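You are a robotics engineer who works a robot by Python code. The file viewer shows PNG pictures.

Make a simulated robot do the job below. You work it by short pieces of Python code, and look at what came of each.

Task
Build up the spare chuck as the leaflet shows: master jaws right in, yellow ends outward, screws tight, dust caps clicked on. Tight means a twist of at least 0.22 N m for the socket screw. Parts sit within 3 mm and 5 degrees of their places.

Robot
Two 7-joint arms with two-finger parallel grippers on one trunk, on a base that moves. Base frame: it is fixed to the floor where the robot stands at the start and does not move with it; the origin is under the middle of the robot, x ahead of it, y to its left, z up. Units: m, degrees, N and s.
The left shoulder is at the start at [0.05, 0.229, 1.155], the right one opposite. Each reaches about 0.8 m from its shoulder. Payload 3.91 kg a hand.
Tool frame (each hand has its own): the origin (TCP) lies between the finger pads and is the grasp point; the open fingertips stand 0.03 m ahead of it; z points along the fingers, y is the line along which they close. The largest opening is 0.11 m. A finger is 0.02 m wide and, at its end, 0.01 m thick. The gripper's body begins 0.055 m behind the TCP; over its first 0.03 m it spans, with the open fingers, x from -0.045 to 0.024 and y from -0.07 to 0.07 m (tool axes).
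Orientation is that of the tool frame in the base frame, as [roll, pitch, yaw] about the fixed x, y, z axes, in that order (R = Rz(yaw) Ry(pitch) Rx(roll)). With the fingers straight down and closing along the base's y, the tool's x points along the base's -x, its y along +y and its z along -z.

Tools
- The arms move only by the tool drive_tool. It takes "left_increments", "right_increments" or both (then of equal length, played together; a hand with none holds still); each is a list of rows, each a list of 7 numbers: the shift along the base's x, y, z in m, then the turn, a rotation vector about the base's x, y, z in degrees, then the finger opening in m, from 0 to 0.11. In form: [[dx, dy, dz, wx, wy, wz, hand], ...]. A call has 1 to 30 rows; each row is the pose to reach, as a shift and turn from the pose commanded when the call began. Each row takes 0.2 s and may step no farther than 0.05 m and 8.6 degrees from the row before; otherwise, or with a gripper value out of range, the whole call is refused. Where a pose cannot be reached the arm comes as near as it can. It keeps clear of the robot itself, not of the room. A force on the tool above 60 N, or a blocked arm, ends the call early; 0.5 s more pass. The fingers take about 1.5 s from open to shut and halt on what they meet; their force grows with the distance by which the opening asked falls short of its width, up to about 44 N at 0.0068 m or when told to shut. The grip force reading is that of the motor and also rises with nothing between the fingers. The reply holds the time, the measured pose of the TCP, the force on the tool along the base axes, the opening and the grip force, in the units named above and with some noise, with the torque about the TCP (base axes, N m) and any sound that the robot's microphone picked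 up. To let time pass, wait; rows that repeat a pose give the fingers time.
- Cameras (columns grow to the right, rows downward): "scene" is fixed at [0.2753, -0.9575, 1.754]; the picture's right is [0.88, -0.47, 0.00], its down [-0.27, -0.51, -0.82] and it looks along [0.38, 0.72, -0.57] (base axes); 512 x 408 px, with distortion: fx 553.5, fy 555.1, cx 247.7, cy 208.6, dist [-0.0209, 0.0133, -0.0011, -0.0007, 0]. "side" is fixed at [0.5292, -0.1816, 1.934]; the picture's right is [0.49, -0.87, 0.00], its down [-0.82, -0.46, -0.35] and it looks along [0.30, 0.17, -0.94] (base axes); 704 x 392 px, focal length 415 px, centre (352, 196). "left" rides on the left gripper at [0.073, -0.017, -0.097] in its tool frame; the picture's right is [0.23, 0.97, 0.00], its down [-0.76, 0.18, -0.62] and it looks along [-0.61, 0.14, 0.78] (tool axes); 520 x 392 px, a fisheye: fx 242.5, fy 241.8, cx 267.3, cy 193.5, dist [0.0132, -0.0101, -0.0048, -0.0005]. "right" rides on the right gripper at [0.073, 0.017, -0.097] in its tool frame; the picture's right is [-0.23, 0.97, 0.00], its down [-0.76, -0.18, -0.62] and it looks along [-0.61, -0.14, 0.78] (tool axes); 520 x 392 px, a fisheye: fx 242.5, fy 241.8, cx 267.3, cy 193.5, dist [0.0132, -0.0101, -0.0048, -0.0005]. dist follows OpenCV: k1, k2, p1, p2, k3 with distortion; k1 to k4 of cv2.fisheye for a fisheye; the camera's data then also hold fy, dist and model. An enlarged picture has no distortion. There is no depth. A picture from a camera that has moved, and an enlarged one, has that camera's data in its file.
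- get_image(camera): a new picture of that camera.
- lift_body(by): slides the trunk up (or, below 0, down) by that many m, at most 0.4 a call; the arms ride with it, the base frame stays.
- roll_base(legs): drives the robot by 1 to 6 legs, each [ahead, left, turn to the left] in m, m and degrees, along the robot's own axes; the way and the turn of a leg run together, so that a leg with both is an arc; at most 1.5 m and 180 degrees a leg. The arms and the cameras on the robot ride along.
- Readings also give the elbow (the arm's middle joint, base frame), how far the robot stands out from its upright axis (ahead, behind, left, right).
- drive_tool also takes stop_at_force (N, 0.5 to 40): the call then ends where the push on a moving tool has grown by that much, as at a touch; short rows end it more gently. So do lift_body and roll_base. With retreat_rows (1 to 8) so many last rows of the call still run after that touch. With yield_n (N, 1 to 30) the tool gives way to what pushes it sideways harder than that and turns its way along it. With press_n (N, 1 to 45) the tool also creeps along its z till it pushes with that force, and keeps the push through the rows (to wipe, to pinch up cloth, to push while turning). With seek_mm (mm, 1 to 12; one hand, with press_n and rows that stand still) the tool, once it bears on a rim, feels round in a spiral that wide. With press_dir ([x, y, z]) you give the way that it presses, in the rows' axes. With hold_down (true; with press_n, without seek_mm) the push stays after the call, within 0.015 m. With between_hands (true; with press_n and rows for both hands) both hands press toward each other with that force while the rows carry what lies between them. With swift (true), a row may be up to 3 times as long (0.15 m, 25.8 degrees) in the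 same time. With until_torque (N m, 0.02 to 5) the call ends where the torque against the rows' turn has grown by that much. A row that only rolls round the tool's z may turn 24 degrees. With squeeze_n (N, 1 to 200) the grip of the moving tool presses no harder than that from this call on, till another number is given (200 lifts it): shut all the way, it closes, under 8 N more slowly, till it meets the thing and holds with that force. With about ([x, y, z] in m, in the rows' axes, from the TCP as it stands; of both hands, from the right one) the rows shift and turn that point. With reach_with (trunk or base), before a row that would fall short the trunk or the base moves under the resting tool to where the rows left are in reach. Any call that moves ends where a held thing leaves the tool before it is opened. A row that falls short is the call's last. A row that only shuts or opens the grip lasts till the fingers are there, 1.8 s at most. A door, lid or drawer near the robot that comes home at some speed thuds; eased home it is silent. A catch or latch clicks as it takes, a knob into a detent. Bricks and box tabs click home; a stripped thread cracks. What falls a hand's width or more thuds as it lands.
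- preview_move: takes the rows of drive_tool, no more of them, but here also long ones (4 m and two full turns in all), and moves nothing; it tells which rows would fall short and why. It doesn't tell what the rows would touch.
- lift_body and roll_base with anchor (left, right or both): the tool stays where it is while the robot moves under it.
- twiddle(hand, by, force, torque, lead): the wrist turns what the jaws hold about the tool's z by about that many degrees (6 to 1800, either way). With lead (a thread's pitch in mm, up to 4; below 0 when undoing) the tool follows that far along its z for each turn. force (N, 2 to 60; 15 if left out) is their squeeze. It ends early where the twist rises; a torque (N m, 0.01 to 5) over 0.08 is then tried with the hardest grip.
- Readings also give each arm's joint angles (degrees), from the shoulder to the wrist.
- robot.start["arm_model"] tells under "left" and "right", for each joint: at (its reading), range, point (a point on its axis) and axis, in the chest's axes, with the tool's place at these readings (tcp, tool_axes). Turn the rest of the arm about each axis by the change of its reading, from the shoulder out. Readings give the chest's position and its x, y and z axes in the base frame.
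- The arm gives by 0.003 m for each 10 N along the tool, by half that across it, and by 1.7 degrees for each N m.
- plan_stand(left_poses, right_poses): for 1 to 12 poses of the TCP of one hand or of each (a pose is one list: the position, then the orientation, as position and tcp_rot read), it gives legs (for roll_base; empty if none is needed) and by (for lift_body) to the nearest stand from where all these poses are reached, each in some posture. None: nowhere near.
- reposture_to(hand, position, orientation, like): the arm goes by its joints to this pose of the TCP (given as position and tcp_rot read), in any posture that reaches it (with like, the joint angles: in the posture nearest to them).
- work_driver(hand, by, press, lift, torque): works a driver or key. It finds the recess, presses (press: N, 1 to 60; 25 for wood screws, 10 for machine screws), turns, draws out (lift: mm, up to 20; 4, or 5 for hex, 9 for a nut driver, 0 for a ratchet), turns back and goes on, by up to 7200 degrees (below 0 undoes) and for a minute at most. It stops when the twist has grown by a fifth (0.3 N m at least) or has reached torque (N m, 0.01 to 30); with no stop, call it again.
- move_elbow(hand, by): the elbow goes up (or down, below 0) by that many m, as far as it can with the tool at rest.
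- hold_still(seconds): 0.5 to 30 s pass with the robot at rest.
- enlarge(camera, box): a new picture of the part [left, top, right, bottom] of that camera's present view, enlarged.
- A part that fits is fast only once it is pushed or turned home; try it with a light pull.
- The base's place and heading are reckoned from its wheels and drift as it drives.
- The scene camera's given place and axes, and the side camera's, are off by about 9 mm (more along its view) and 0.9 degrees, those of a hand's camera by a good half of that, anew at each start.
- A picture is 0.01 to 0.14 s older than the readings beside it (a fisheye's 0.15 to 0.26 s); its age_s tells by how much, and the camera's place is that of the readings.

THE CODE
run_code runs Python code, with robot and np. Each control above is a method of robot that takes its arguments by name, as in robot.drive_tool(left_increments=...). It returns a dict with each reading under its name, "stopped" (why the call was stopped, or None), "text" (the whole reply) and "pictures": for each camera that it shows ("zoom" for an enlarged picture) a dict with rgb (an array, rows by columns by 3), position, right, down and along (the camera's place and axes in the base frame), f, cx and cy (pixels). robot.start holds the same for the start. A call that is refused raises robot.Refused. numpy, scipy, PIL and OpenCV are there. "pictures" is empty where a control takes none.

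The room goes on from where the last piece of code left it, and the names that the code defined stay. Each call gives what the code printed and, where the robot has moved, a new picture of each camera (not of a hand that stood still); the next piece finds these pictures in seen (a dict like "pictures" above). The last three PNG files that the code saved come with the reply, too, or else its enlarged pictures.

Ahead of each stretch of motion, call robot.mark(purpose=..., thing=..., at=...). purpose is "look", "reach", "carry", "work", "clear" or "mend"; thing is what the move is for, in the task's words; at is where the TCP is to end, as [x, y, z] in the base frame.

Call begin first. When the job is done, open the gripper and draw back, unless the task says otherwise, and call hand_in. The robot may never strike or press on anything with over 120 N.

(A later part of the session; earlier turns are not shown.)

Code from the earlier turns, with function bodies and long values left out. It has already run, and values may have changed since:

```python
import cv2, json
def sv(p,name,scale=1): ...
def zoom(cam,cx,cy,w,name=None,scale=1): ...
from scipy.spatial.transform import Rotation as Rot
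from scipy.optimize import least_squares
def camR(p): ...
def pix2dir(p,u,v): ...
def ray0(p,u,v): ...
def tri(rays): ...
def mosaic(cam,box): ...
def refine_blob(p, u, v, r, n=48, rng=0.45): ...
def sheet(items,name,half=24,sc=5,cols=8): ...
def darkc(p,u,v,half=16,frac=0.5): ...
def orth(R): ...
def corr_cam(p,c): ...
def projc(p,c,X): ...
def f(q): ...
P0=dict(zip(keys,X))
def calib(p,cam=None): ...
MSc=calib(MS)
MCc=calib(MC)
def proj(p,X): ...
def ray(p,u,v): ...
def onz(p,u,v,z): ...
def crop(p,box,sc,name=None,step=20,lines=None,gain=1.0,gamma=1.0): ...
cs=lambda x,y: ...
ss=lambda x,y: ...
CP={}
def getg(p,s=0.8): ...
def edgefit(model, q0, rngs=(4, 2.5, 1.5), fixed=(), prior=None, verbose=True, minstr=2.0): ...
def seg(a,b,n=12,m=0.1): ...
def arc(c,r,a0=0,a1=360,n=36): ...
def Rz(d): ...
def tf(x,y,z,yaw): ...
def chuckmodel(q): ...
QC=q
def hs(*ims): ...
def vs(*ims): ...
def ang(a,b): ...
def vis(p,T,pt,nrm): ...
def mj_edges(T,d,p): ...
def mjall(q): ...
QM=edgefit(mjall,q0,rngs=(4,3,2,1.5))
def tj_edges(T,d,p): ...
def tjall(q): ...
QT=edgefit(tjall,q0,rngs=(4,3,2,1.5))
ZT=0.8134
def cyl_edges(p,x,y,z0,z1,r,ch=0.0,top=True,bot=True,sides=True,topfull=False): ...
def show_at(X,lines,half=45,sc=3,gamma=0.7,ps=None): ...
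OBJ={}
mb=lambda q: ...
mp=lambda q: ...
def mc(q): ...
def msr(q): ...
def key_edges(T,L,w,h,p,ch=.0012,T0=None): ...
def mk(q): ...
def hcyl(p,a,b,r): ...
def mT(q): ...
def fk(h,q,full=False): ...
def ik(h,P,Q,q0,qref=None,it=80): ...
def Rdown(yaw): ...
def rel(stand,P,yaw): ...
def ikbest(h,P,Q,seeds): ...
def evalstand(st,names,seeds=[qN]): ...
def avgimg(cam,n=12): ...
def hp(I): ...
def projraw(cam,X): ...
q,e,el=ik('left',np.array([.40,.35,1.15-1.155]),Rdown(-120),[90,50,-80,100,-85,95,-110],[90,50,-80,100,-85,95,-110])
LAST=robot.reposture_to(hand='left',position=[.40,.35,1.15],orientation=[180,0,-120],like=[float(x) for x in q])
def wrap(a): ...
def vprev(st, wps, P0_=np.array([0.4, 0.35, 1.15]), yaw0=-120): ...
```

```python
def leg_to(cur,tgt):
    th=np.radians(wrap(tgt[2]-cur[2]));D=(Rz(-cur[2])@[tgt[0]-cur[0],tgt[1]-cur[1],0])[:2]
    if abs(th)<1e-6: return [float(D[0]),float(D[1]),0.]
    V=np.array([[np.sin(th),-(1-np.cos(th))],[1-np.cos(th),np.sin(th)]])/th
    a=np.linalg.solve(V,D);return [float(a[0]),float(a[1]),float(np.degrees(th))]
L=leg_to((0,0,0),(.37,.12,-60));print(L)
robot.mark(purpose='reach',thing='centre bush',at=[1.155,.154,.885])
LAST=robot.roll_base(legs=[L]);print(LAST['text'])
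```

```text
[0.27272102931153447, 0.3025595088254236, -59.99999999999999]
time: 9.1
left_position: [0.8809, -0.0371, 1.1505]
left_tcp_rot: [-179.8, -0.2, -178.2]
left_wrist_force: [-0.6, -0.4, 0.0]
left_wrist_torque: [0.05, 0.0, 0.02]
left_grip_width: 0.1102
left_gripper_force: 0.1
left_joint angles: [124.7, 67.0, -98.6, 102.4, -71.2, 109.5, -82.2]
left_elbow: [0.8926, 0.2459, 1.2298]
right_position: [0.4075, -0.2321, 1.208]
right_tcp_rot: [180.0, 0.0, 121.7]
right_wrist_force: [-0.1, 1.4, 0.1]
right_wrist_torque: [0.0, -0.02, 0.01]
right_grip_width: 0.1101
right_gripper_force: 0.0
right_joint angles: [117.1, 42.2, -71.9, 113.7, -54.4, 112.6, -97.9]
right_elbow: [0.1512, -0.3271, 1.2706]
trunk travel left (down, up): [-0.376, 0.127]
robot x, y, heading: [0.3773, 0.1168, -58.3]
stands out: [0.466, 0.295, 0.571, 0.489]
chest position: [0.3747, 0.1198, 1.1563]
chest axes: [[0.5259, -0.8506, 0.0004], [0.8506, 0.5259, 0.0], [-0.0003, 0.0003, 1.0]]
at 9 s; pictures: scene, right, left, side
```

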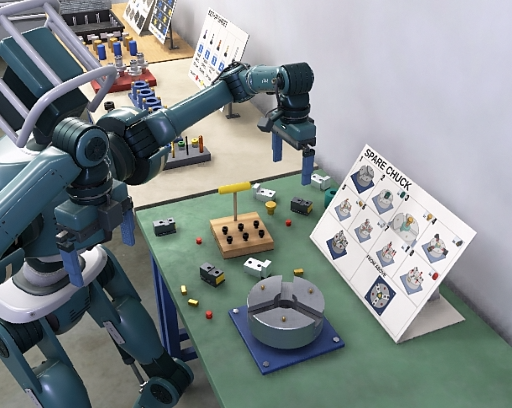

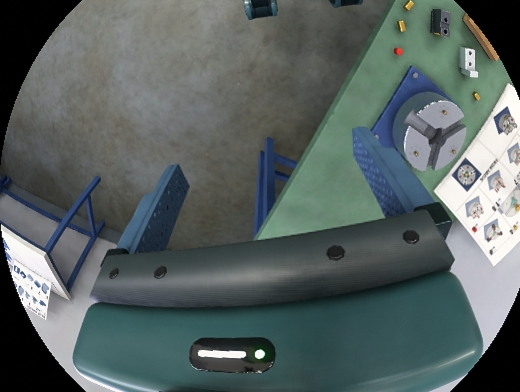

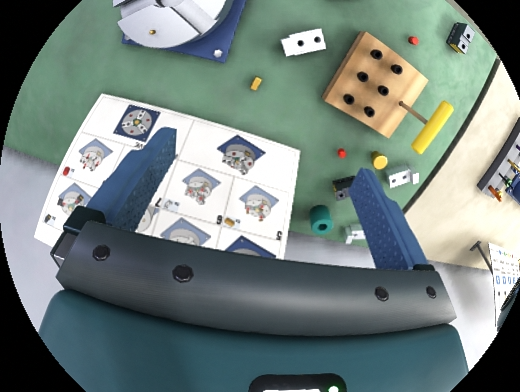

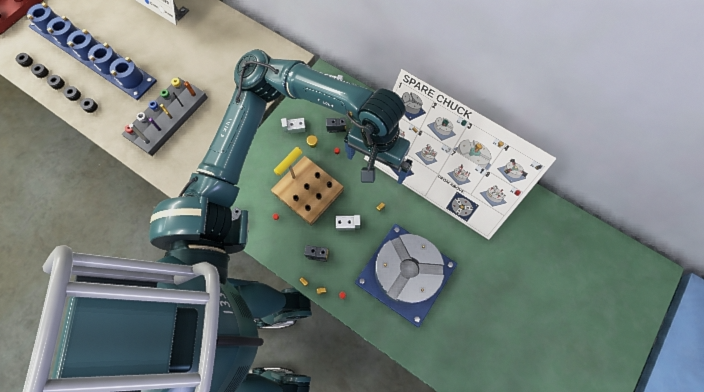

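```python
SZ={'side':(704,392),'scene':(512,408),'left':(520,392),'right':(520,392)}
def shot(cam,X,zf=6.0,n=1):
    W,H=SZ[cam];u,v=projraw(cam,np.atleast_2d(np.array(X,float)))[0];w=W/zf;h=H/zf
    u=np.clip(u,w/2,W-w/2-1e-6);v=np.clip(v,h/2,H-h/2-1e-6)
    zs=[robot.enlarge(camera=cam,box=[float(u-w/2),float(v-h/2),float(u+w/2),float(v+h/2)])['pictures']['zoom'] for i in range(n)]
    z=dict(zs[0]);z['rgb']=np.mean([a['rgb'] for a in zs],0).round().astype(np.uint8);z['cam']=cam
    return calib(z)
Xh=np.array(LAST['left_position'])
a=shot('scene',Xh+[0,0,.05],4);b=shot('side',Xh+[0,0,.03],4.5)
crop(a,(0,0,512,408),2.5,'a.png',gamma=0.6,step=50,lines=[[Xh]]);crop(b,(0,0,704,392),2,'b.png',gamma=0.6,step=50,lines=[[Xh]])
HA,HB=a,b
for box in ([100,0,300,150],[270,0,470,150]):
    z=robot.enlarge(camera='left',box=box)['pictures']['zoom'];print({k:v for k,v in z.items() if k!='rgb'})
sv(z,'c.png',2)
```

```text
{'position': array([ 0.8097, -0.0555,  1.2485]), 'right': array([-0.2591,  0.9658, -0.0025]), 'down': array([0.7561, 0.2045, 0.6217]), 'along': array([ 0.601 ,  0.1592, -0.7832]), 'f': 386.1, 'cx': 452.5, 'cy': 557.8, 'age_s': 0.166}
{'position': array([ 0.8097, -0.0555,  1.2485]), 'right': array([-0.2591,  0.9658, -0.0025]), 'down': array([0.7561, 0.2045, 0.6217]), 'along': array([ 0.601 ,  0.1592, -0.7832]), 'f': 243.8, 'cx': -2.9, 'cy': 522.6, 'age_s': 0.166}
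at 9 s; pictures: a.png, b.png, c.png
```

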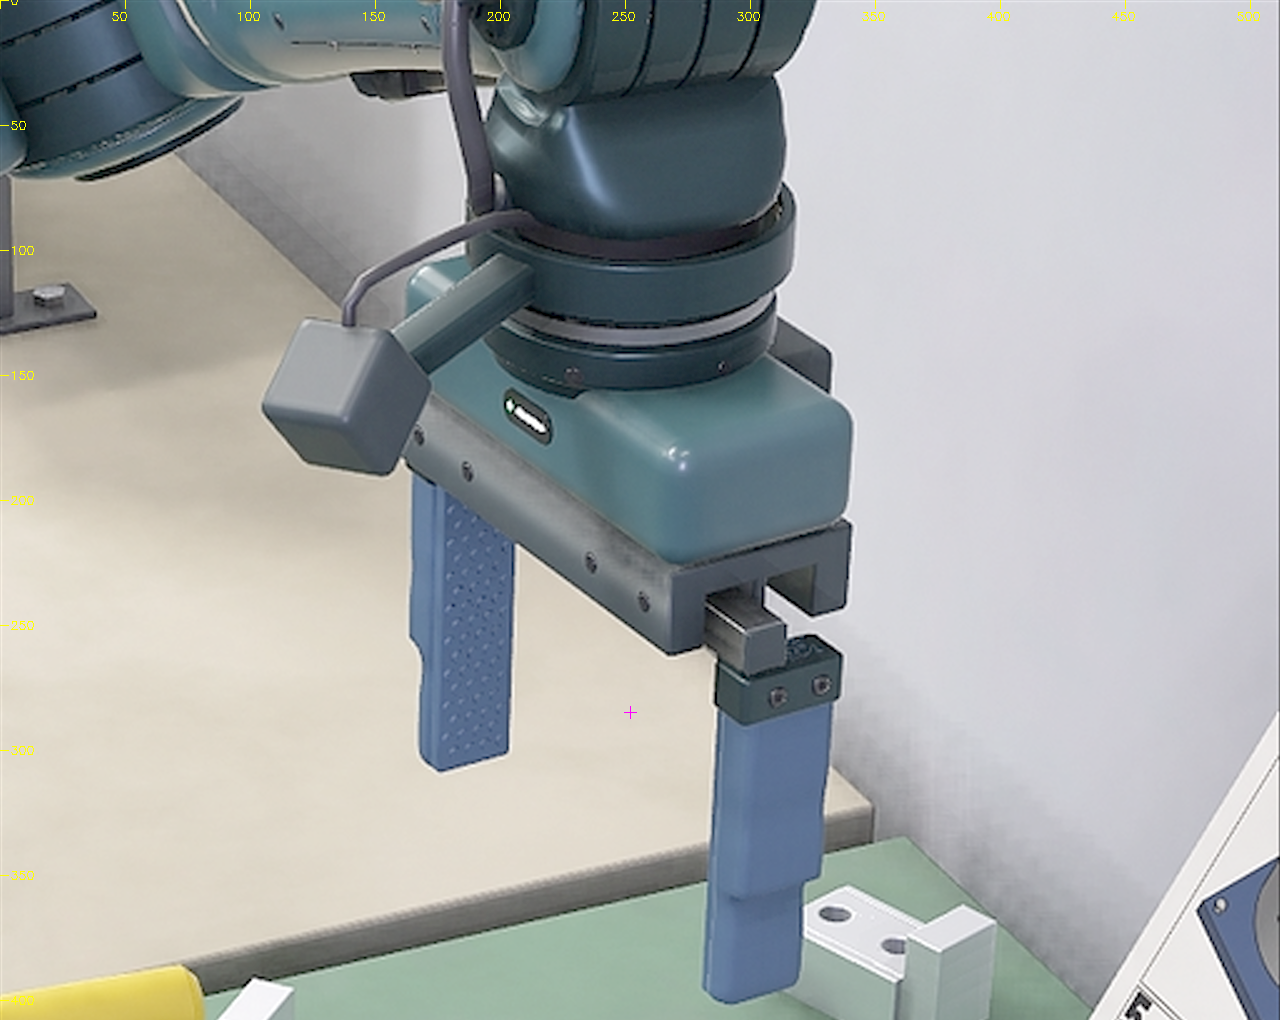

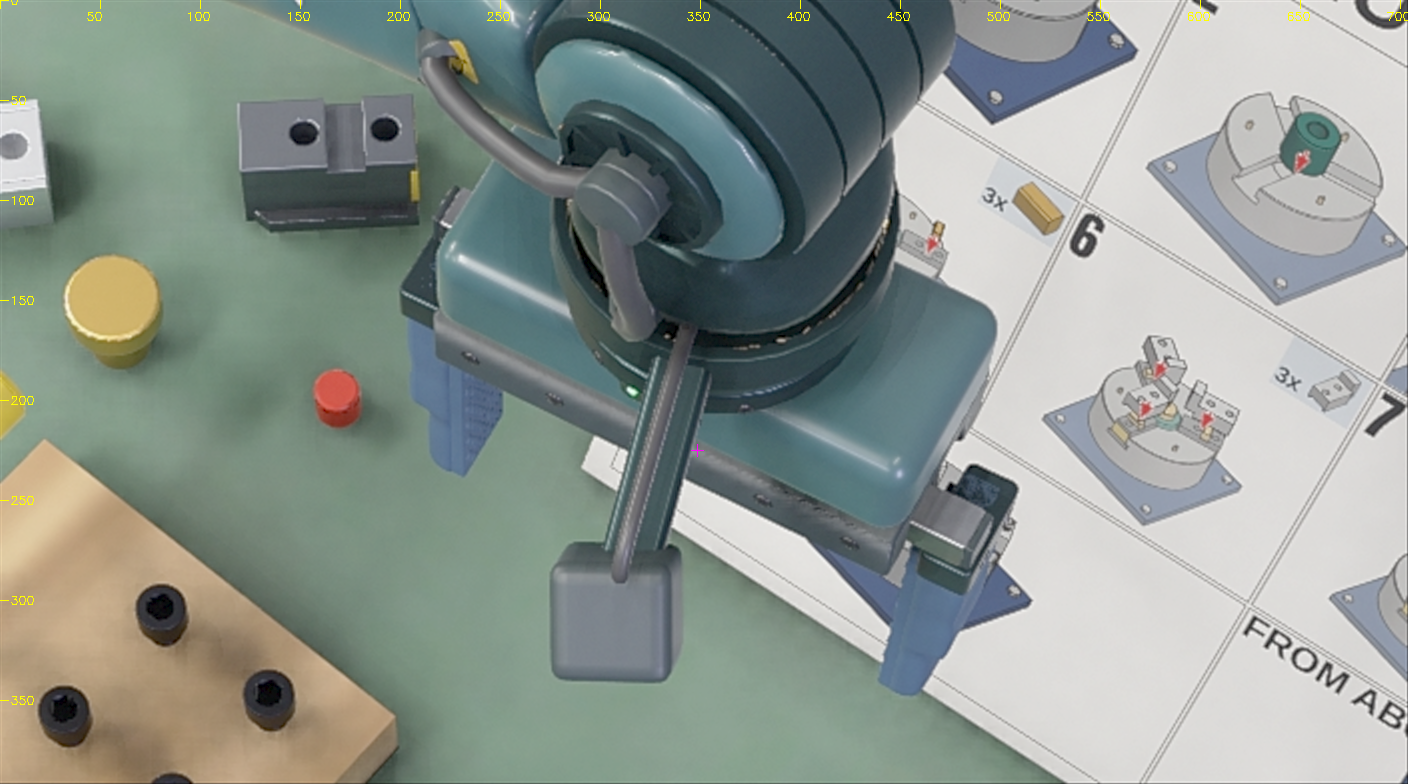

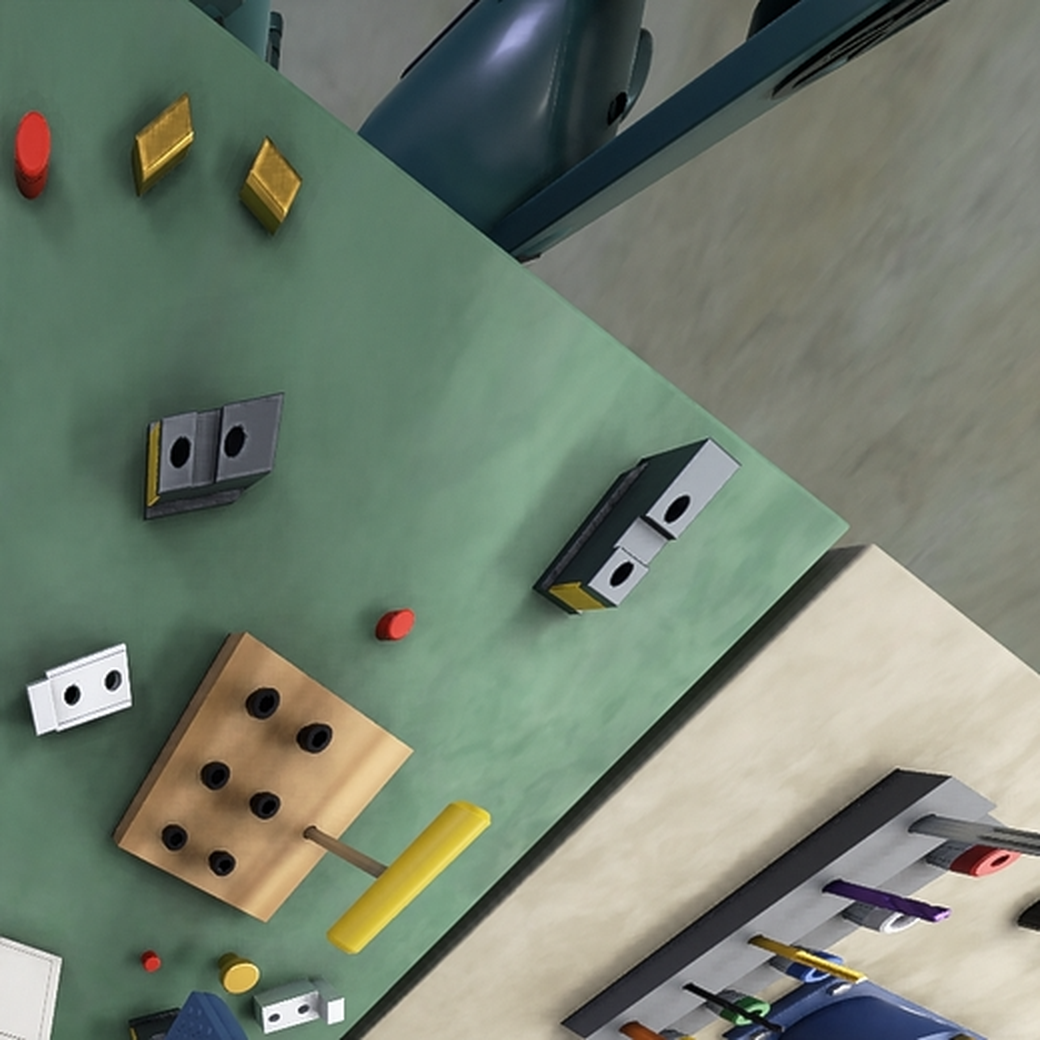

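```python
FK_=np.array([[242.5,0,267.3],[0,241.8,193.5],[0,0,1]]);FD=np.array([0.0132,-0.0101,-0.0048,-0.0005])
def fishproj(o,R,X):
    x=(np.atleast_2d(X)-o)@R;r=np.hypot(x[:,0],x[:,1]);th=np.arctan2(r,x[:,2]);td=th*(1+FD[0]*th**2+FD[1]*th**4+FD[2]*th**6+FD[3]*th**8)
    return np.c_[FK_[0,2]+FK_[0,0]*td*x[:,0]/r,FK_[1,2]+FK_[1,1]*td*x[:,1]/r]
def rv(v): return cv2.Rodrigues(np.asarray(v,float))[0]
def torv(R): return Rot.from_matrix(R).as_rotvec()
pl=seen['left'];o0=np.array(pl['position']);R0=orth(camR(pl))
SC=np.c_[OBJ['screws'][:12].reshape(6,2),np.full(6,.8601)]
XY=[(P0['tj3a'],(300,43)),(P0['tj3b'],(318,39)),(SC[5],(376,54)),(SC[2],(397,69)),(SC[4],(362,77)),(SC[1],(384,91)),(SC[3],(348,100)),(SC[0],(369,112)),(P0['cap1'],(341,153)),(P0['cap2'],(414,40)),(P0['plug'],(380,161)),(CP['n2'],(152,32)),(P0['leafBL'],(299,151)),(P0['blk2'],(427,67)),(P0['blk1'],(390,137))]
so=least_squares(lambda q:(fishproj(o0+q[:3],rv(q[3:])@R0,np.array([a for a,b in XY]))-np.array([b for a,b in XY])).ravel(),np.zeros(6),loss='soft_l1',x_scale=1e-3)
print(so.x,so.fun.round(1));oc=o0+so.x[:3];Rc=rv(so.x[3:])@R0
def hshot(o,R,X,zf=5.0,n=1,cam='left'):
    u,v=fishproj(o,R,np.array(X,float))[0];w=520/zf;h=392/zf
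    u=np.clip(u,w/2,520-w/2-1e-6);v=np.clip(v,h/2,392-h/2-1e-6)
    zs=[robot.enlarge(camera=cam,box=[float(u-w/2),float(v-h/2),float(u+w/2),float(v+h/2)])['pictures']['zoom'] for i in range(n)]
    z=dict(zs[0]);z['rgb']=np.mean([a['rgb'] for a in zs],0).round().astype(np.uint8);z['cam']=cam;z['o']=o;z['R']=R;return z
Pt=np.array(LAST['left_position']);Qt=Rot.from_euler('xyz',LAST['left_tcp_rot'],degrees=True).as_matrix()
H1=[hshot(oc,Rc,X) for X in (P0['tj3a'],SC[1],P0['tj2a'],[.81,-.19,.9],P0['mj2a'])]
fl=robot.enlarge(camera='left',box=[90,110,210,230])['pictures']['zoom'];fr=robot.enlarge(camera='left',box=[320,150,440,270])['pictures']['zoom']
for z in (fl,fr): z.update(cam='left',o=oc,R=Rc)
print([(z['rgb'].shape,z['f']) for z in H1+[fl,fr]])
sv(vs(hs(*[z['rgb'] for z in H1[:3]]),hs(*[z['rgb'] for z in H1[3:]])),'a.png')
sv(hs(*[crop(z,(0,0,z['rgb'].shape[1],z['rgb'].shape[0]),1.5,gamma=.6,step=50) for z in (fl,fr)]),'b.png')
```

```text
[-0.0064 -0.0005 -0.0075 -0.0106 -0.0006 -0.02  ] [-0.2  0.  -1.6  0.4  0.4  0.   0.   0.1  0.7 -0.4 -0.6 -0.6  0.7 -0.9  0.5 -0.3  0.9  0.5 -0.3  0.2 -0.3  0.4 -0.3  0.1  0.8 -1.7 -0.  12.3 -2.3  0.2]
[((520, 520, 3), 911.1), ((520, 520, 3), 742.1), ((520, 520, 3), 810.3), ((520, 520, 3), 686.4), ((520, 520, 3), 336.1), ((520, 520, 3), 741.5), ((520, 520, 3), 767.6)]
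at 9 s; pictures: a.png, b.png
```

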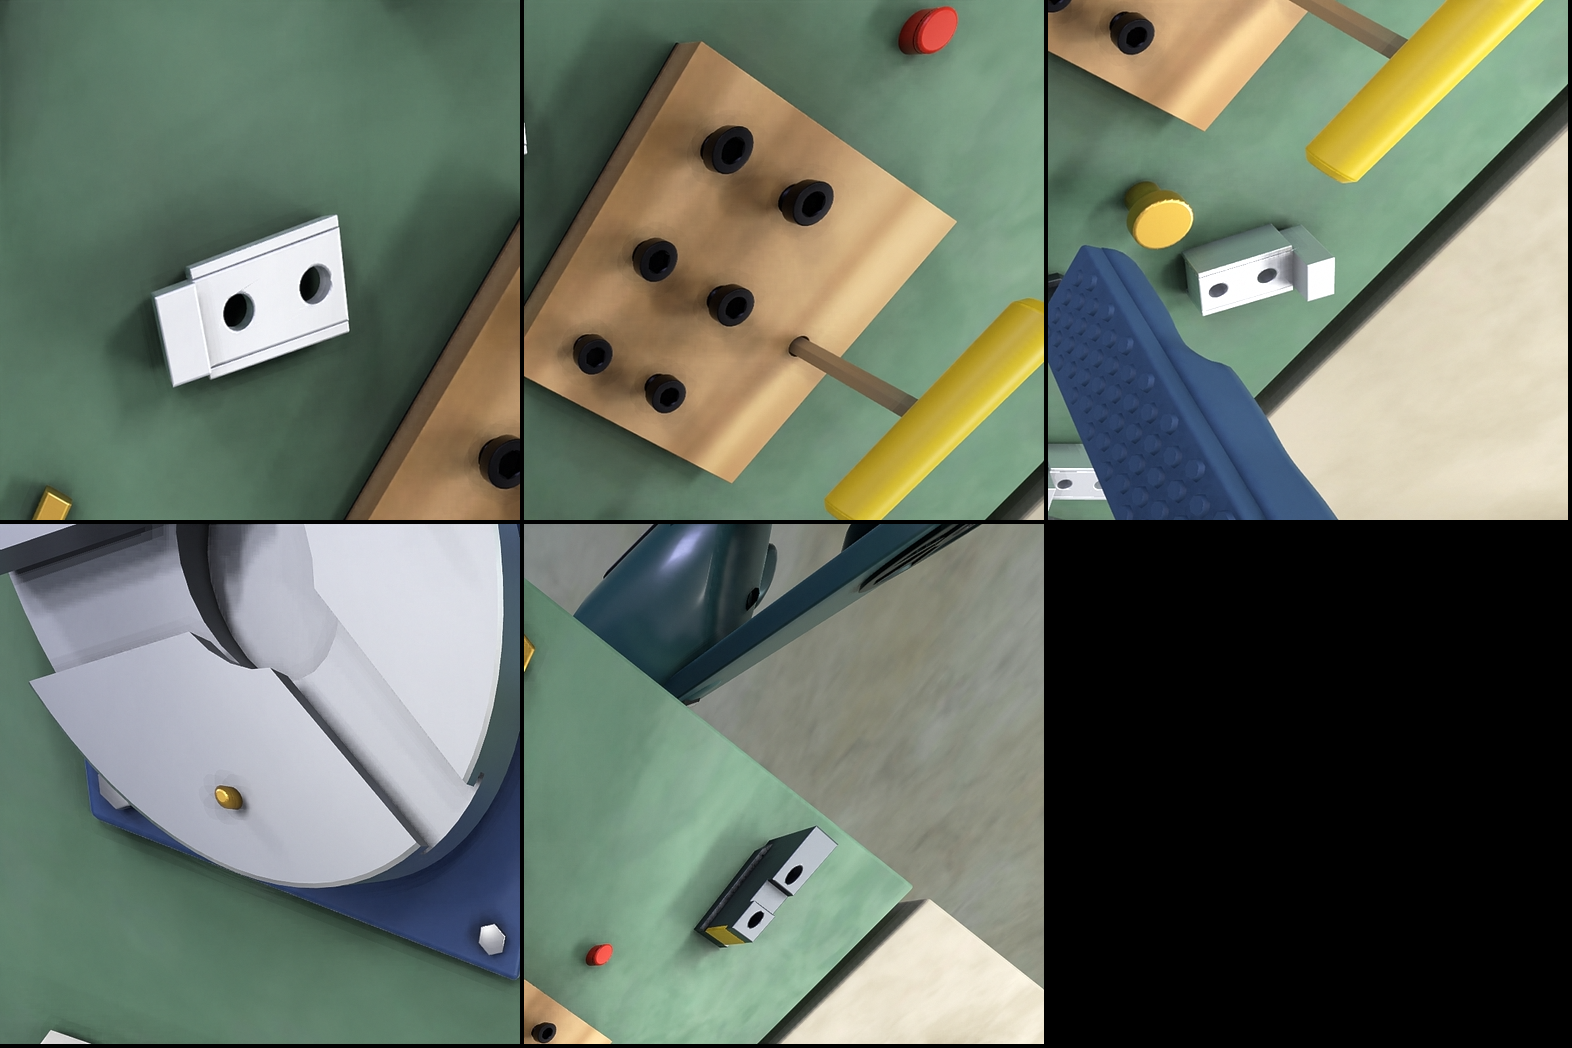

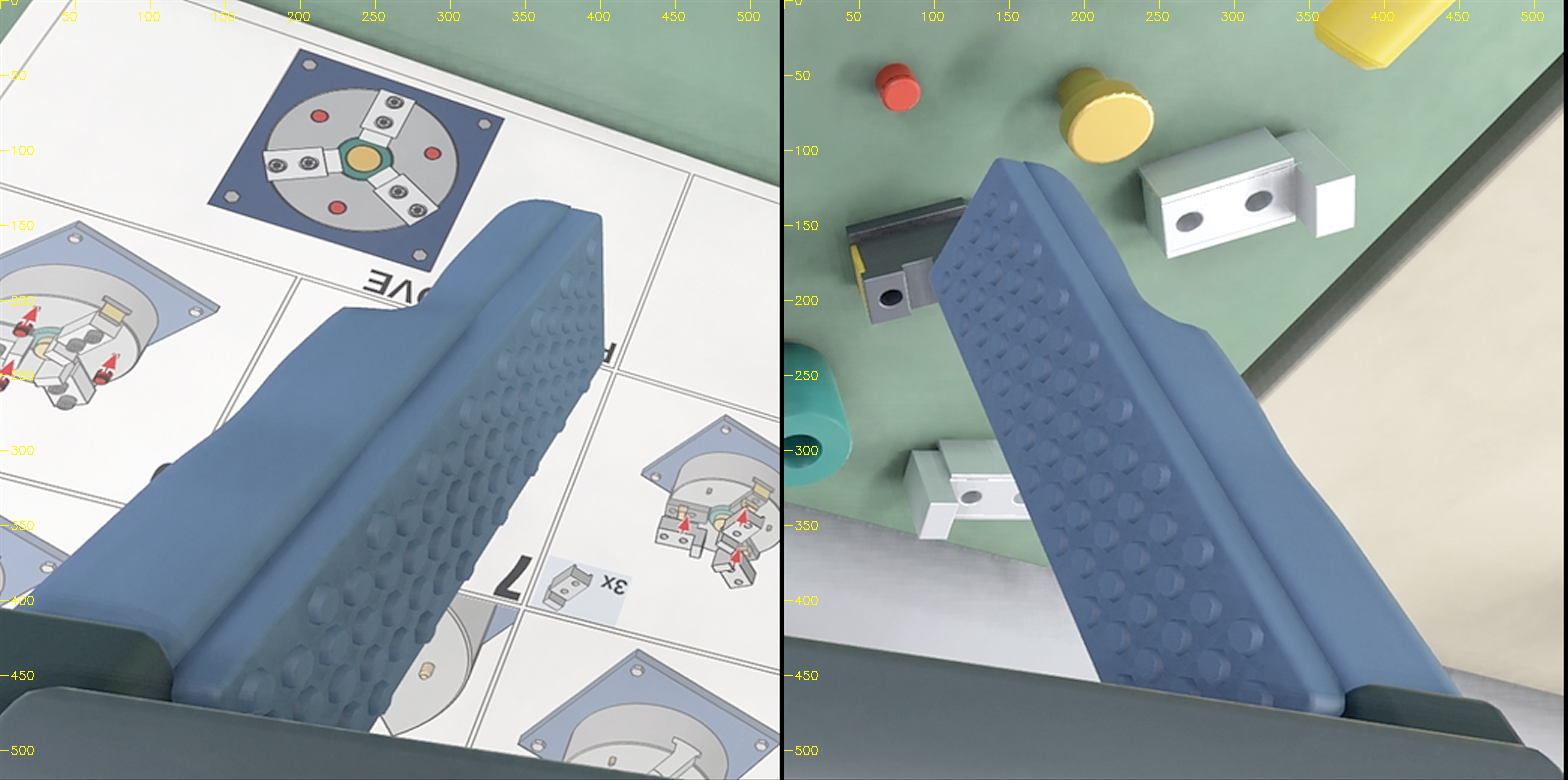

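```python
CX,CY,CZ=QC[:3];CYAW=np.degrees(QC[3]);SLOT={'A':CYAW,'B':CYAW+120,'C':CYAW-120}
def ch_top(bore=True):
    E=[]
    for a in SLOT.values():
        T=tf(CX,CY,CZ,a)
        for sg in (1,-1): E.append(T(seg([.024,sg*QC[6]/2,0],[.081,sg*QC[6]/2,0],14)))
        if bore: E.append(T(arc([0,0,0],QC[5],36,84,8)))
    return E
def mj_top(T):
    xn,xt,w,H,s0,s1,sd,wf,hf,rh,ph=QM[10:];E=[]
    for sg in (1,-1): E+=[seg([xn,sg*w/2,0],[s0,sg*w/2,0],8),seg([s1,sg*w/2,0],[xt,sg*w/2,0],6)]
    E+=[seg([x,-w/2,0],[x,w/2,0],8) for x in (xn,xt,s0,s1)]+[arc([0,0,0],rh,n=14),arc([ph,0,0],rh,n=14)]
    return [T(e) for e in E]
def tj_top(T):
    xs,xt,w,H,xn,ws,hs_,hb,rh,ph=QT[10:];E=[]
    for sg in (1,-1): E+=[seg([xs+.006,sg*w/2,0],[xt,sg*w/2,0]),seg([xn,sg*ws/2,hs_],[xs,sg*ws/2,hs_],5,.2)]
    E+=[seg([xt,-w/2,0],[xt,w/2,0],8),seg([xn,-ws/2,hs_],[xn,ws/2,hs_],8),seg([xs,-ws/2,hs_],[xs,ws/2,hs_],8),arc([0,0,0],rh,n=14),arc([ph,0,0],rh,n=14)]
    return [T(e) for e in E]
ST={'chuck':ch_top()}
for i in range(3):
    ST['mj%d'%(i+1)]=mj_top(tf(QM[3*i],QM[3*i+1],QM[9],np.degrees(QM[3*i+2])));ST['tj%d'%(i+1)]=tj_top(tf(QT[3*i],QT[3*i+1],QT[9],np.degrees(QT[3*i+2])))
def blkm(q):
    T=tf(q[0],q[1],q[2],np.degrees(q[3]));a,b=q[4]/2,q[5]/2;c=[[a,b,0],[-a,b,0],[-a,-b,0],[a,-b,0]]
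    return [T(seg(c[i],c[(i+1)%4],24,.04)) for i in range(4)]
cb=np.mean([P0['blk%d'%i] for i in (1,2,3,4)],0)
QB=edgefit(lambda q:[(p,e) for p in (MSc,MCc) for e in blkm(q)],[*cb,np.radians(-10.75),.14,.15]);print(QB);ST['blk']=blkm(QB)
def inside(p,L,m=6):
    x=(L-p['o'])@p['R'];uv=proj(p,L);h,w=p['rgb'].shape[:2]
    return (x[:,2]>0)&(uv[:,0]>m)&(uv[:,0]<w-m)&(uv[:,1]>m)&(uv[:,1]<h-m)
def clipE(ps,E,occ=None):
    out=[]
    for p in ps:
        for L in E:
            k=inside(p,L)
            if occ is not None: k&=~occ(p,L)
            if k.sum()>=3:
                idx=np.where(k)[0]
                for run in np.split(idx,np.where(np.diff(idx)>1)[0]+1):
                    if len(run)>=3: out.append((p,L[run]))
    return out
def fitcam(ps,E,rngs=(10,6,3,2),occ=None,pw=1.0):
    o,R=ps[0]['o'],ps[0]['R'];B=clipE(ps,E,occ)
    q=edgefit(lambda q:[(p,(L-o-q[:3])@rv(q[3:])+o) for p,L in B],np.zeros(6),rngs=rngs,prior=lambda q:pw*np.r_[q[:3]/.003,q[3:]/.01])
    o2=o+q[:3];R2=rv(q[3:])@R
    for p in ps: p['o']=o2;p['R']=R2
    return o2,R2,q
allE=lambda names=None:sum([v for k,v in ST.items() if names is None or k in names],[])
oc,Rc,q=fitcam(H1,allE(['chuck','blk','tj3','tj2','mj2']));print(q)
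oc,Rc,q=fitcam(H1,allE(['chuck','blk','tj3','tj2','mj2']),rngs=(3,2,1.5));print(q)
def ov(p,E,sc=1,gamma=.8): return crop(p,(0,0,p['rgb'].shape[1],p['rgb'].shape[0]),sc,step=0,gamma=gamma,lines=[L for _,L in clipE([p],E)])
sv(vs(hs(*[ov(z,allE()) for z in H1[:3]]),hs(*[ov(z,allE()) for z in H1[3:]])),'a.png')
for z in (fl,fr): z.update(o=oc,R=Rc)
g=.055
D=[(fl,(602/1.5,213/1.5),[.0095,-g,.03]),(fl,(603/1.5,362/1.5),[-.0095,-g,.03]),(fr,(215/1.5,158/1.5),[.0095,g,.03]),(fr,(146/1.5,275/1.5),[-.0095,g,.03]),
(HA,(441/2.5,771/2.5),[.0095,g,.03]),(HA,(508/2.5,753/2.5),[-.0095,g,.03]),(HA,(704/2.5,988/2.5),[.0095,-g,.03]),(HB,(464/2,477/2),[.0095,g,.03]),(HB,(880/2,683/2),[.0095,-g,.03])]
RS=[((419,436),(471,357),(432,292)),((467,471),(555,399),(382,294)),((591,563),(763,500),(183,273)),((644,601),(848,543),(101,253))]
def f(q):
    P=Pt+q[:3];Q=rv(q[3:6])@Qt;r=[proj(p,P+Q@np.array(x))[0]-uv for p,uv,x in D]
    for (a,b,c),y in zip(RS,(q[8],q[9],-q[9],-q[8])):
        X=P+Q@np.array([q[6],y,q[7]]);r+=[proj(HA,X)[0]-np.array(a)/2.5,proj(HB,X)[0]-np.array(b)/2,(fishproj(oc,Rc,X)[0]-c)*1.0]
    return np.concatenate(r)
so=least_squares(f,[0,0,0,0,0,0,.024,-.062,.048,.026],loss='soft_l1',x_scale=1e-3);print(so.x,np.degrees(so.x[3:6]),so.fun.round(1))
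PW=Pt+so.x[:3];QW=rv(so.x[3:6])@Qt
TC_o=QW.T@(oc-PW);TC_R=QW.T@Rc;print(TC_o,np.degrees(torv(TC_R@(Qt.T@R0).T)))
```

```text
n 190 / 192 med 0.11 inl 1.0
[ 0.8367  0.1458  0.8406 -0.1874  0.1402  0.1502]
n 470 / 473 med 0.13 inl 0.99
[ 0.0005 -0.0033 -0.0053  0.0058  0.0011  0.0024]
n 464 / 469 med 0.13 inl 1.0
[-0.  0.  0. -0. -0.  0.]
[-0.0083 -0.0041 -0.0045 -0.0048 -0.0041 -0.0213  0.022  -0.0625  0.0459  0.0254] [-0.2778 -0.2345 -1.2219] [ 0.1  0.4  0.5 -1.8 -0.2 -0.7 -0.2  1.1  0.5 -0.5  1.4 -1.1 -1.3 -3.   2.8  1.5 -1.7 -0.4  1.3  0.3  0.6  1.6  1.  -0.4  1.2  0.3  0.1  0.9  3.1 -0.4  1.1 -0.1  0.8
  1.7  0.9  1.4  0.8  0.   1.1  1.2  0.3  0.8]
[ 0.0689 -0.0181 -0.0896] [-0.0102  0.2616 -0.2173]
at 9 s; pictures: a.png
```

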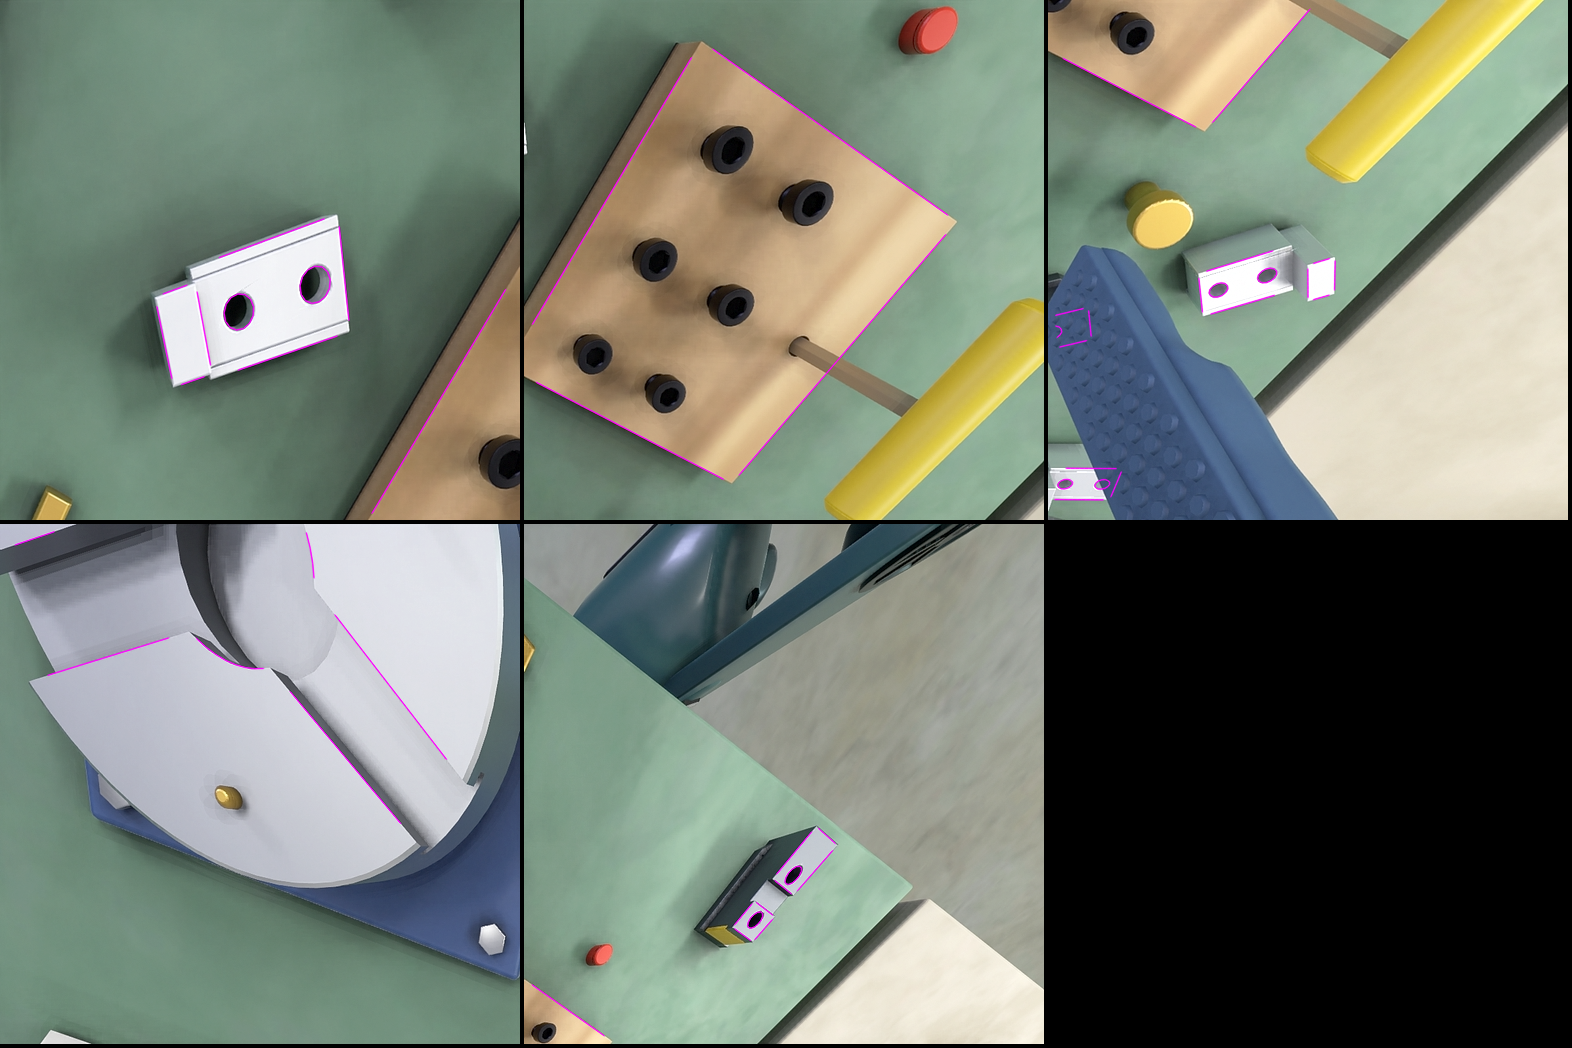

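```python
class St: pass
H=St();H.P=PW.copy();H.Q=QW.copy();H.g=.11;H.dyaw=-1.22;H.off=None
def rdpose(r): return np.array(r['left_position']),Rot.from_euler('xyz',r['left_tcp_rot'],degrees=True).as_matrix()
def anchor(P,r): H.off=P-Rz(H.dyaw)@rdpose(r)[0]
def r2w(r): p,Q=rdpose(r);return Rz(H.dyaw)@p+H.off,Rz(H.dyaw)@Q
anchor(PW,LAST)
def yawof(Q): return float(np.degrees(np.arctan2(Q[1,0],Q[0,0])))
def tiltof(Q): return np.degrees(np.arctan2(Q[:2,2],-Q[2,2]))
H.yaw=yawof(QW)%360
def mkrows(wps,v=.04,w=8.0,ease=3.0,vend=None):
    # wps: (P, yaw (unwrapped, deg) or None, opening or None, blend radius[, tilt matrix])
    pts=[np.r_[H.P,H.yaw,H.g,torv(H.Q@Rdown(H.yaw).T)]];bl=[0]
    for wp in wps:
        P,y,g,b=wp[:4];t=wp[4] if len(wp)>4 else getattr(H,'tilt',np.zeros(3))
        pts.append(np.r_[P,pts[-1][3] if y is None else y,pts[-1][4] if g is None else g,t]);bl.append(b)
    dense=[pts[0]]
    for i in range(1,len(pts)):
        if i<len(pts)-1 and bl[i]>0:
            l0=np.linalg.norm((pts[i]-pts[i-1])[:3]);l1=np.linalg.norm((pts[i+1]-pts[i])[:3])
            f0=min(bl[i]/max(l0,1e-6),.5 if i>1 else .95);f1=min(bl[i]/max(l1,1e-6),.5 if i<len(pts)-2 else .95)
            a=pts[i]+(pts[i-1]-pts[i])*f0;c=pts[i]+(pts[i+1]-pts[i])*f1;s0=dense[-1]
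            dense+=[s0+(a-s0)*t for t in np.linspace(0,1,30)[1:]]
            dense+=[(1-t)**2*a+2*t*(1-t)*pts[i]+t*t*c for t in np.linspace(0,1,30)[1:]]
        else:
            s0=dense[-1];dense+=[s0+(pts[i]-s0)*t for t in np.linspace(0,1,30)[1:]]
    D=np.array(dense);d=np.diff(D,axis=0)
    c=np.maximum(np.maximum(np.linalg.norm(d[:,:3],axis=1)/v,(np.abs(d[:,3])+np.degrees(np.linalg.norm(d[:,5:],axis=1)))/w),np.abs(d[:,4])/.02)+1e-9
    S=np.r_[0,np.cumsum(c)];L=S[-1];e=min(ease,np.sqrt(L*ease));N=max(int(np.ceil(L+e if L>=ease else 2*e)),1)
    tt=np.linspace(0,N,2001);vv=np.minimum(1,np.minimum(tt,N-tt)/max(min(e,N/2),1e-6));ss=np.cumsum(vv);ss*=L/ss[-1]
    sk=np.interp(np.arange(1,N+1),tt,ss);X=np.stack([np.interp(sk,S,D[:,k]) for k in range(D.shape[1])],1);X[-1]=D[-1]
    return X
def xrows(X):
    Ri=Rz(-H.dyaw);rows=[]
    for x in X:
        Q=rv(x[5:])@Rdown(x[3]);rows.append([float(a) for a in (*(Ri@(x[:3]-H.P)),*np.degrees(Ri@torv(Q@H.Q.T)),np.clip(x[4],0,.11))])
    return rows
def setcmd(x): H.P=x[:3].copy();H.yaw=x[3];H.g=x[4];H.Q=rv(x[5:])@Rdown(x[3])
def brief(r):
    P,Q=r2w(r);print('t',r['time'],'W',P,'yaw %.1f'%yawof(Q),'tilt',tiltof(Q).round(1),'F',r['left_wrist_force'],'T',r['left_wrist_torque'],'grip',r['left_grip_width'],r['left_gripper_force'],'\n  q',r['left_joint angles'],'elbow',r['left_elbow'],'stopped:',r['stopped'])
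    known=('time','left_','right_','trunk travel','robot x','stands out','chest ')
    ex=[l for l in r['text'].split('\n') if not l.startswith(known)]
    if ex: print('  >>',ex)
def resync(r):
    P,Q=r2w(r);H.P=P;H.yaw=H.yaw+wrap(yawof(Q)-H.yaw);H.Q=Q
def play(X,check=True,**kw):
    global LAST
    for i in range(0,len(X),30):
        rows=xrows(X[i:i+30])
        if check:
            t=robot.preview_move(left_increments=rows)['text']
            if 'every row' not in t: print('PREVIEW:',t);raise RuntimeError('unreachable')
        LAST=robot.drive_tool(left_increments=rows,**kw);setcmd(X[i:i+30][-1]);brief(LAST)
        if LAST['stopped']: resync(LAST);break
    return LAST
def go(wps,v=.04,w=8.0,ease=3.0,hold=0,**kw):
    X=mkrows(wps,v,w,ease)
    if hold: X=np.vstack([X]+[X[-1:]]*hold)
    return play(X,**kw)
def mark(purpose,thing,P): robot.mark(purpose=purpose,thing=thing,at=[float(round(x,4)) for x in Rz(-H.dyaw)@(np.array(P)-H.off)])
def camnow(): return H.P+H.Q@TC_o,H.Q@TC_R
bx,by=OBJ['bush'][:2]
mark('reach','centre bush',[bx,by,.886])
go([([1.04,.150,1.05],180,None,.08),([bx,by,.975],180,.072,.04),([bx,by,.925],180,.072,0)])
```

```text
t 12.5 W [1.1569 0.1532 0.9249] yaw 180.0 tilt [-0.2  0.1] F [0.1, -0.2, 0.4] T [0.01, 0.02, 0.0] grip 0.0719 0.1 
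  q [98.0, 79.3, -110.6, 50.9, -80.8, 81.3, -149.9] elbow [0.8896, 0.2893, 1.1618] stopped: None
  >> ["left joints allow a turn about the tool's z of: [20.0, -320.0]"]
at 12 s; pictures: scene, left, side
```

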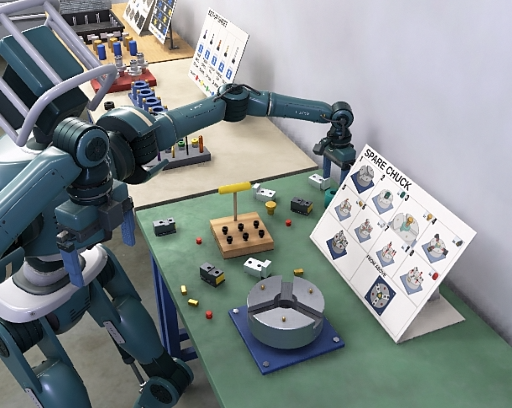

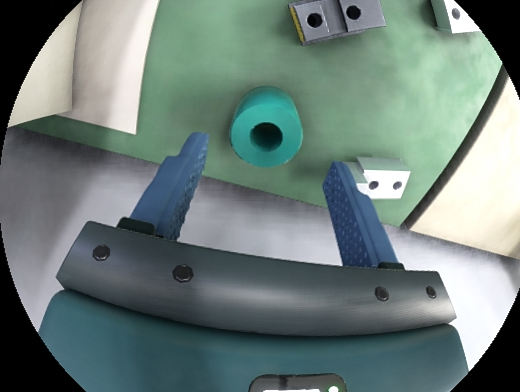

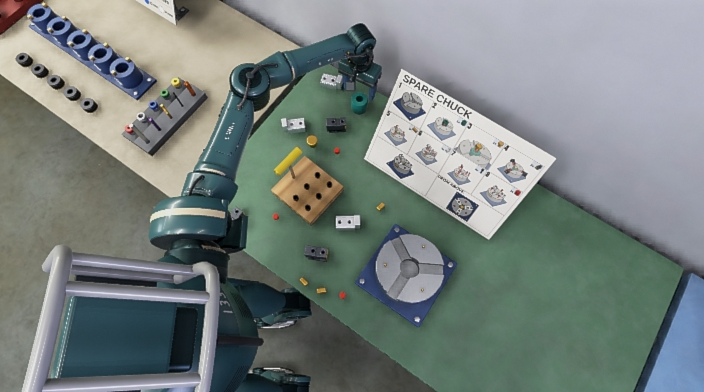

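```python
def occ_hand(p,L):
    # is the sight line from p to each point blocked by the left gripper (fingers, rail, body)?
    o=(p['o']-H.P)@H.Q;X=(L-H.P)@H.Q;g=H.gm/2 if getattr(H,'gm',None) else H.g/2;m=.002
    boxes=[([-.0105-m,g-m,-.056],[.0105+m,g+.0125+m,.03+m]),([-.0105-m,-g-.0125-m,-.056],[.0105+m,-g+m,.03+m]),([-.026,-.062,-.10],[.025,.062,-.053])]
    if p['cam']!='left': boxes+=[([-.05,-.05,-.26],[.05,.05,-.10]),([.055,-.04,-.125],[.10,.003,-.08])]
    out=np.zeros(len(L),bool);d=X-o
    for lo,hi in boxes:
        t0=(np.array(lo)-o)/d;t1=(np.array(hi)-o)/d
        a=np.minimum(t0,t1).max(1);b=np.maximum(t0,t1).min(1);out|=(a<b)&(a<1)&(b>0)
    return out
def fix(targets,names=None,E=None,rngs=(14,8,4,2),apply=True,zf=4.0,pw=1.0):
    o,R=camnow();ps=[hshot(o,R,X,zf) for X in targets];E=E or allE(names)
    P0_,Q0_=H.P.copy(),H.Q.copy()
    for rg in (rngs,(4,2.5,1.5)):
        o,R,q=fitcam(ps,E,rngs=rg,occ=occ_hand,pw=pw);H.Q=R@TC_R.T;H.P=o-H.Q@TC_o
    print('fix: P',H.P,'moved mm',((H.P-P0_)*1000).round(2),'yaw %.2f'%yawof(H.Q),'tilt',tiltof(H.Q).round(2))
    if apply: H.yaw=H.yaw+wrap(yawof(H.Q)-H.yaw);anchor(H.P,LAST)
    else: H.P,H.Q=P0_,Q0_
    return ps
ps=fix([P0['mj1a'],P0['tj1a'],P0['tj2b']],['mj1','tj1','tj2'])
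pb=hshot(*camnow(),[bx,by,.85],3.5)
def mb2(q): return cyl_edges(pb,q[0],q[1],ZT,q[2],q[3],ch=.001)+[(pb,arc([q[0],q[1],q[2]],q[4],n=30))]+mb(np.r_[q[:2],q[2]-.0007,q[3:]])
q=edgefit(mb2,OBJ['bush']+[0,0,.0007,0,0],rngs=(8,4,2));print(q);OBJ['bush2']=q
sv(vs(hs(*[ov(z,allE()) for z in ps]),ov(pb,[L for p,L in mb2(q) if p is pb],1.5)),'a.png')
```

```text
n 217 / 232 med 0.39 inl 0.82
n 209 / 229 med 0.33 inl 0.84
fix: P [1.1543 0.1567 0.9242] moved mm [-0.44  2.45 -0.85] yaw -179.97 tilt [ 0.03 -0.25]
n 152 / 164 med 0.57 inl 0.72
[1.1544 0.1545 0.8631 0.0247 0.011 ]
at 12 s; pictures: a.png
```

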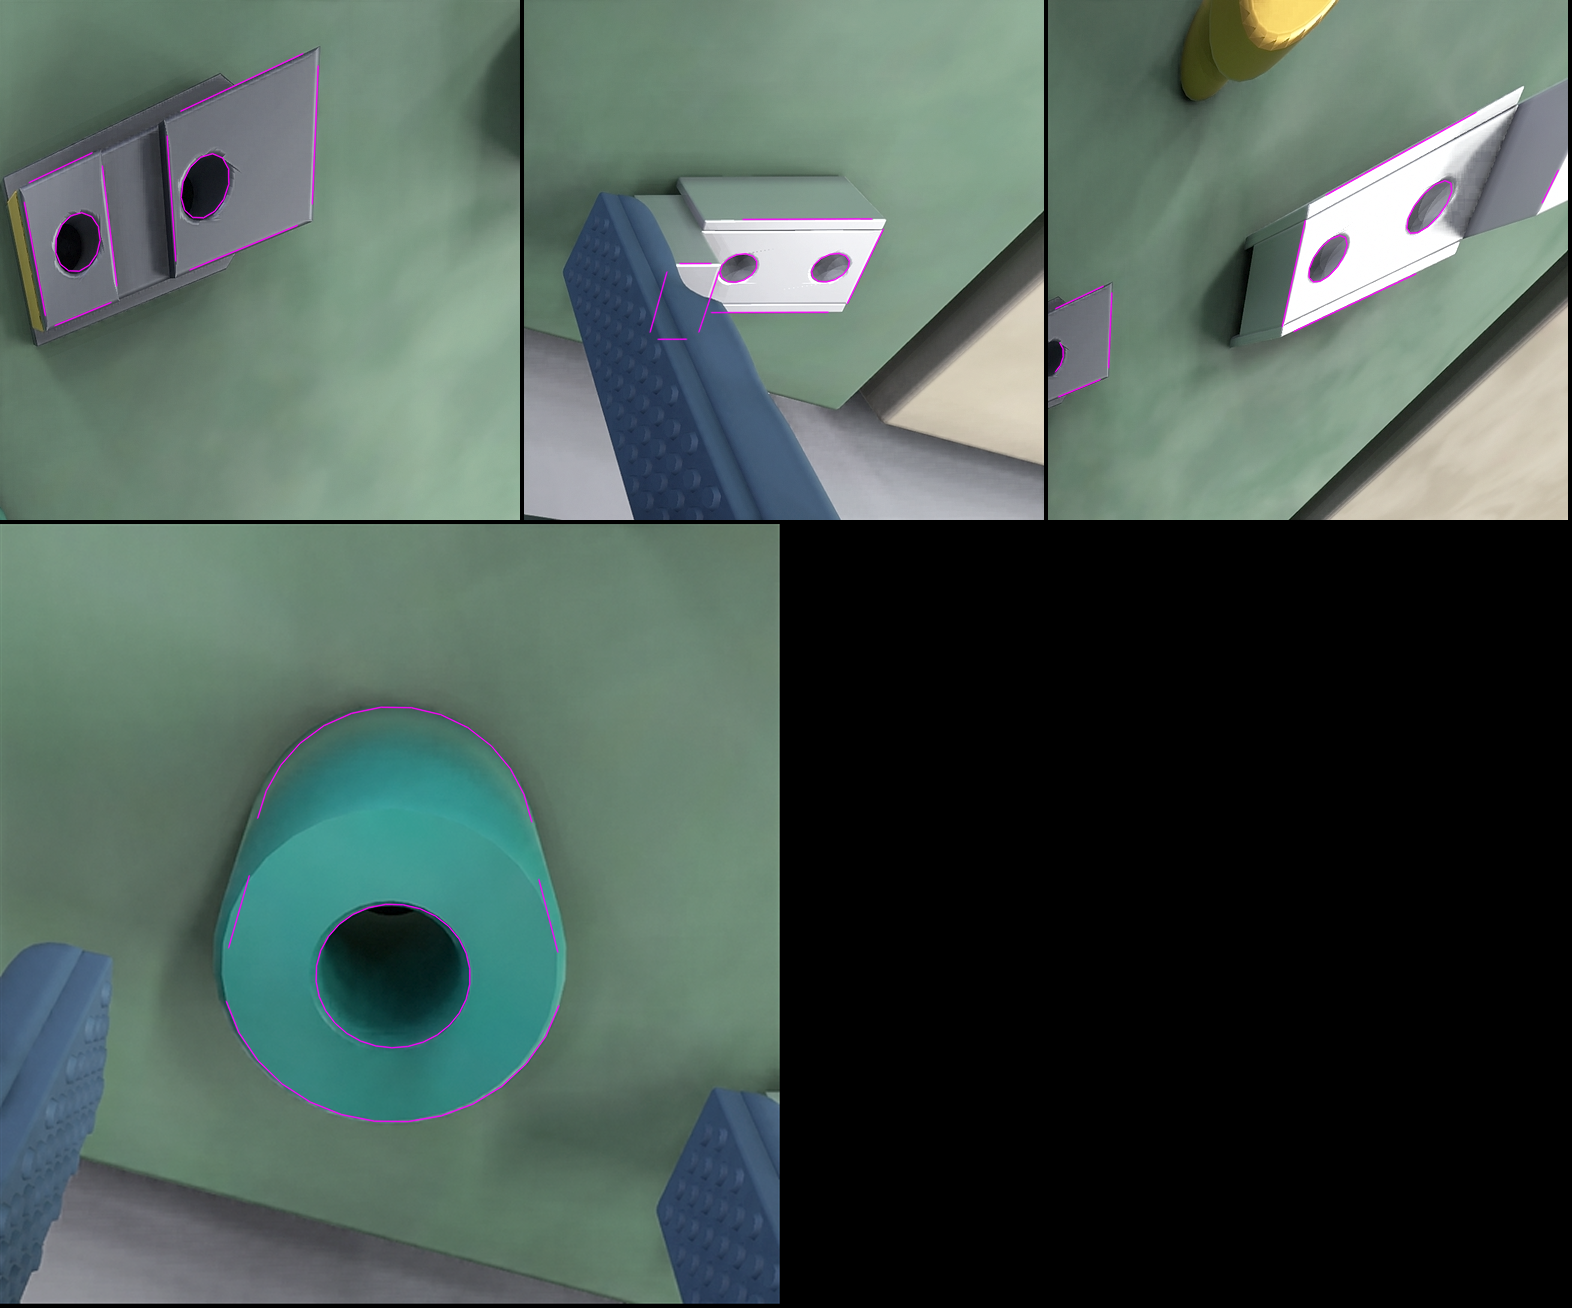

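```python
bx,by=1.1544,.1544
mark('reach','centre bush',[bx,by,.8858])
go([([bx,by,.8858],180,.064,0)],v=.02)
def grip(g,n=1,**kw):
    x=np.r_[H.P,H.yaw,g,torv(H.Q@Rdown(H.yaw).T)];return play(np.array([x]*n),check=False,**kw)
grip(0.0)
```

```text
t 14.2 W [1.154  0.1544 0.8856] yaw -179.9 tilt [-0.2  0.6] F [-0.4, 0.4, 0.9] T [-0.02, 0.0, 0.02] grip 0.0639 0.0 
  q [91.3, 77.2, -111.5, 48.8, -76.6, 75.6, -150.6] elbow [0.8973, 0.2791, 1.1489] stopped: None
  >> ["left joints allow a turn about the tool's z of: [20.0, -320.0]"]
t 15.1 W [1.1541 0.1543 0.8857] yaw -179.9 tilt [-0.1  0.5] F [0.8, 0.7, 0.3] T [0.04, 0.08, 0.02] grip 0.0504 43.4 
  q [91.3, 77.3, -111.4, 48.9, -76.6, 75.5, -150.6] elbow [0.8973, 0.2791, 1.1489] stopped: None
  >> ["left joints allow a turn about the tool's z of: [20.0, -320.0]"]
at 15 s; pictures: scene, left, side
```

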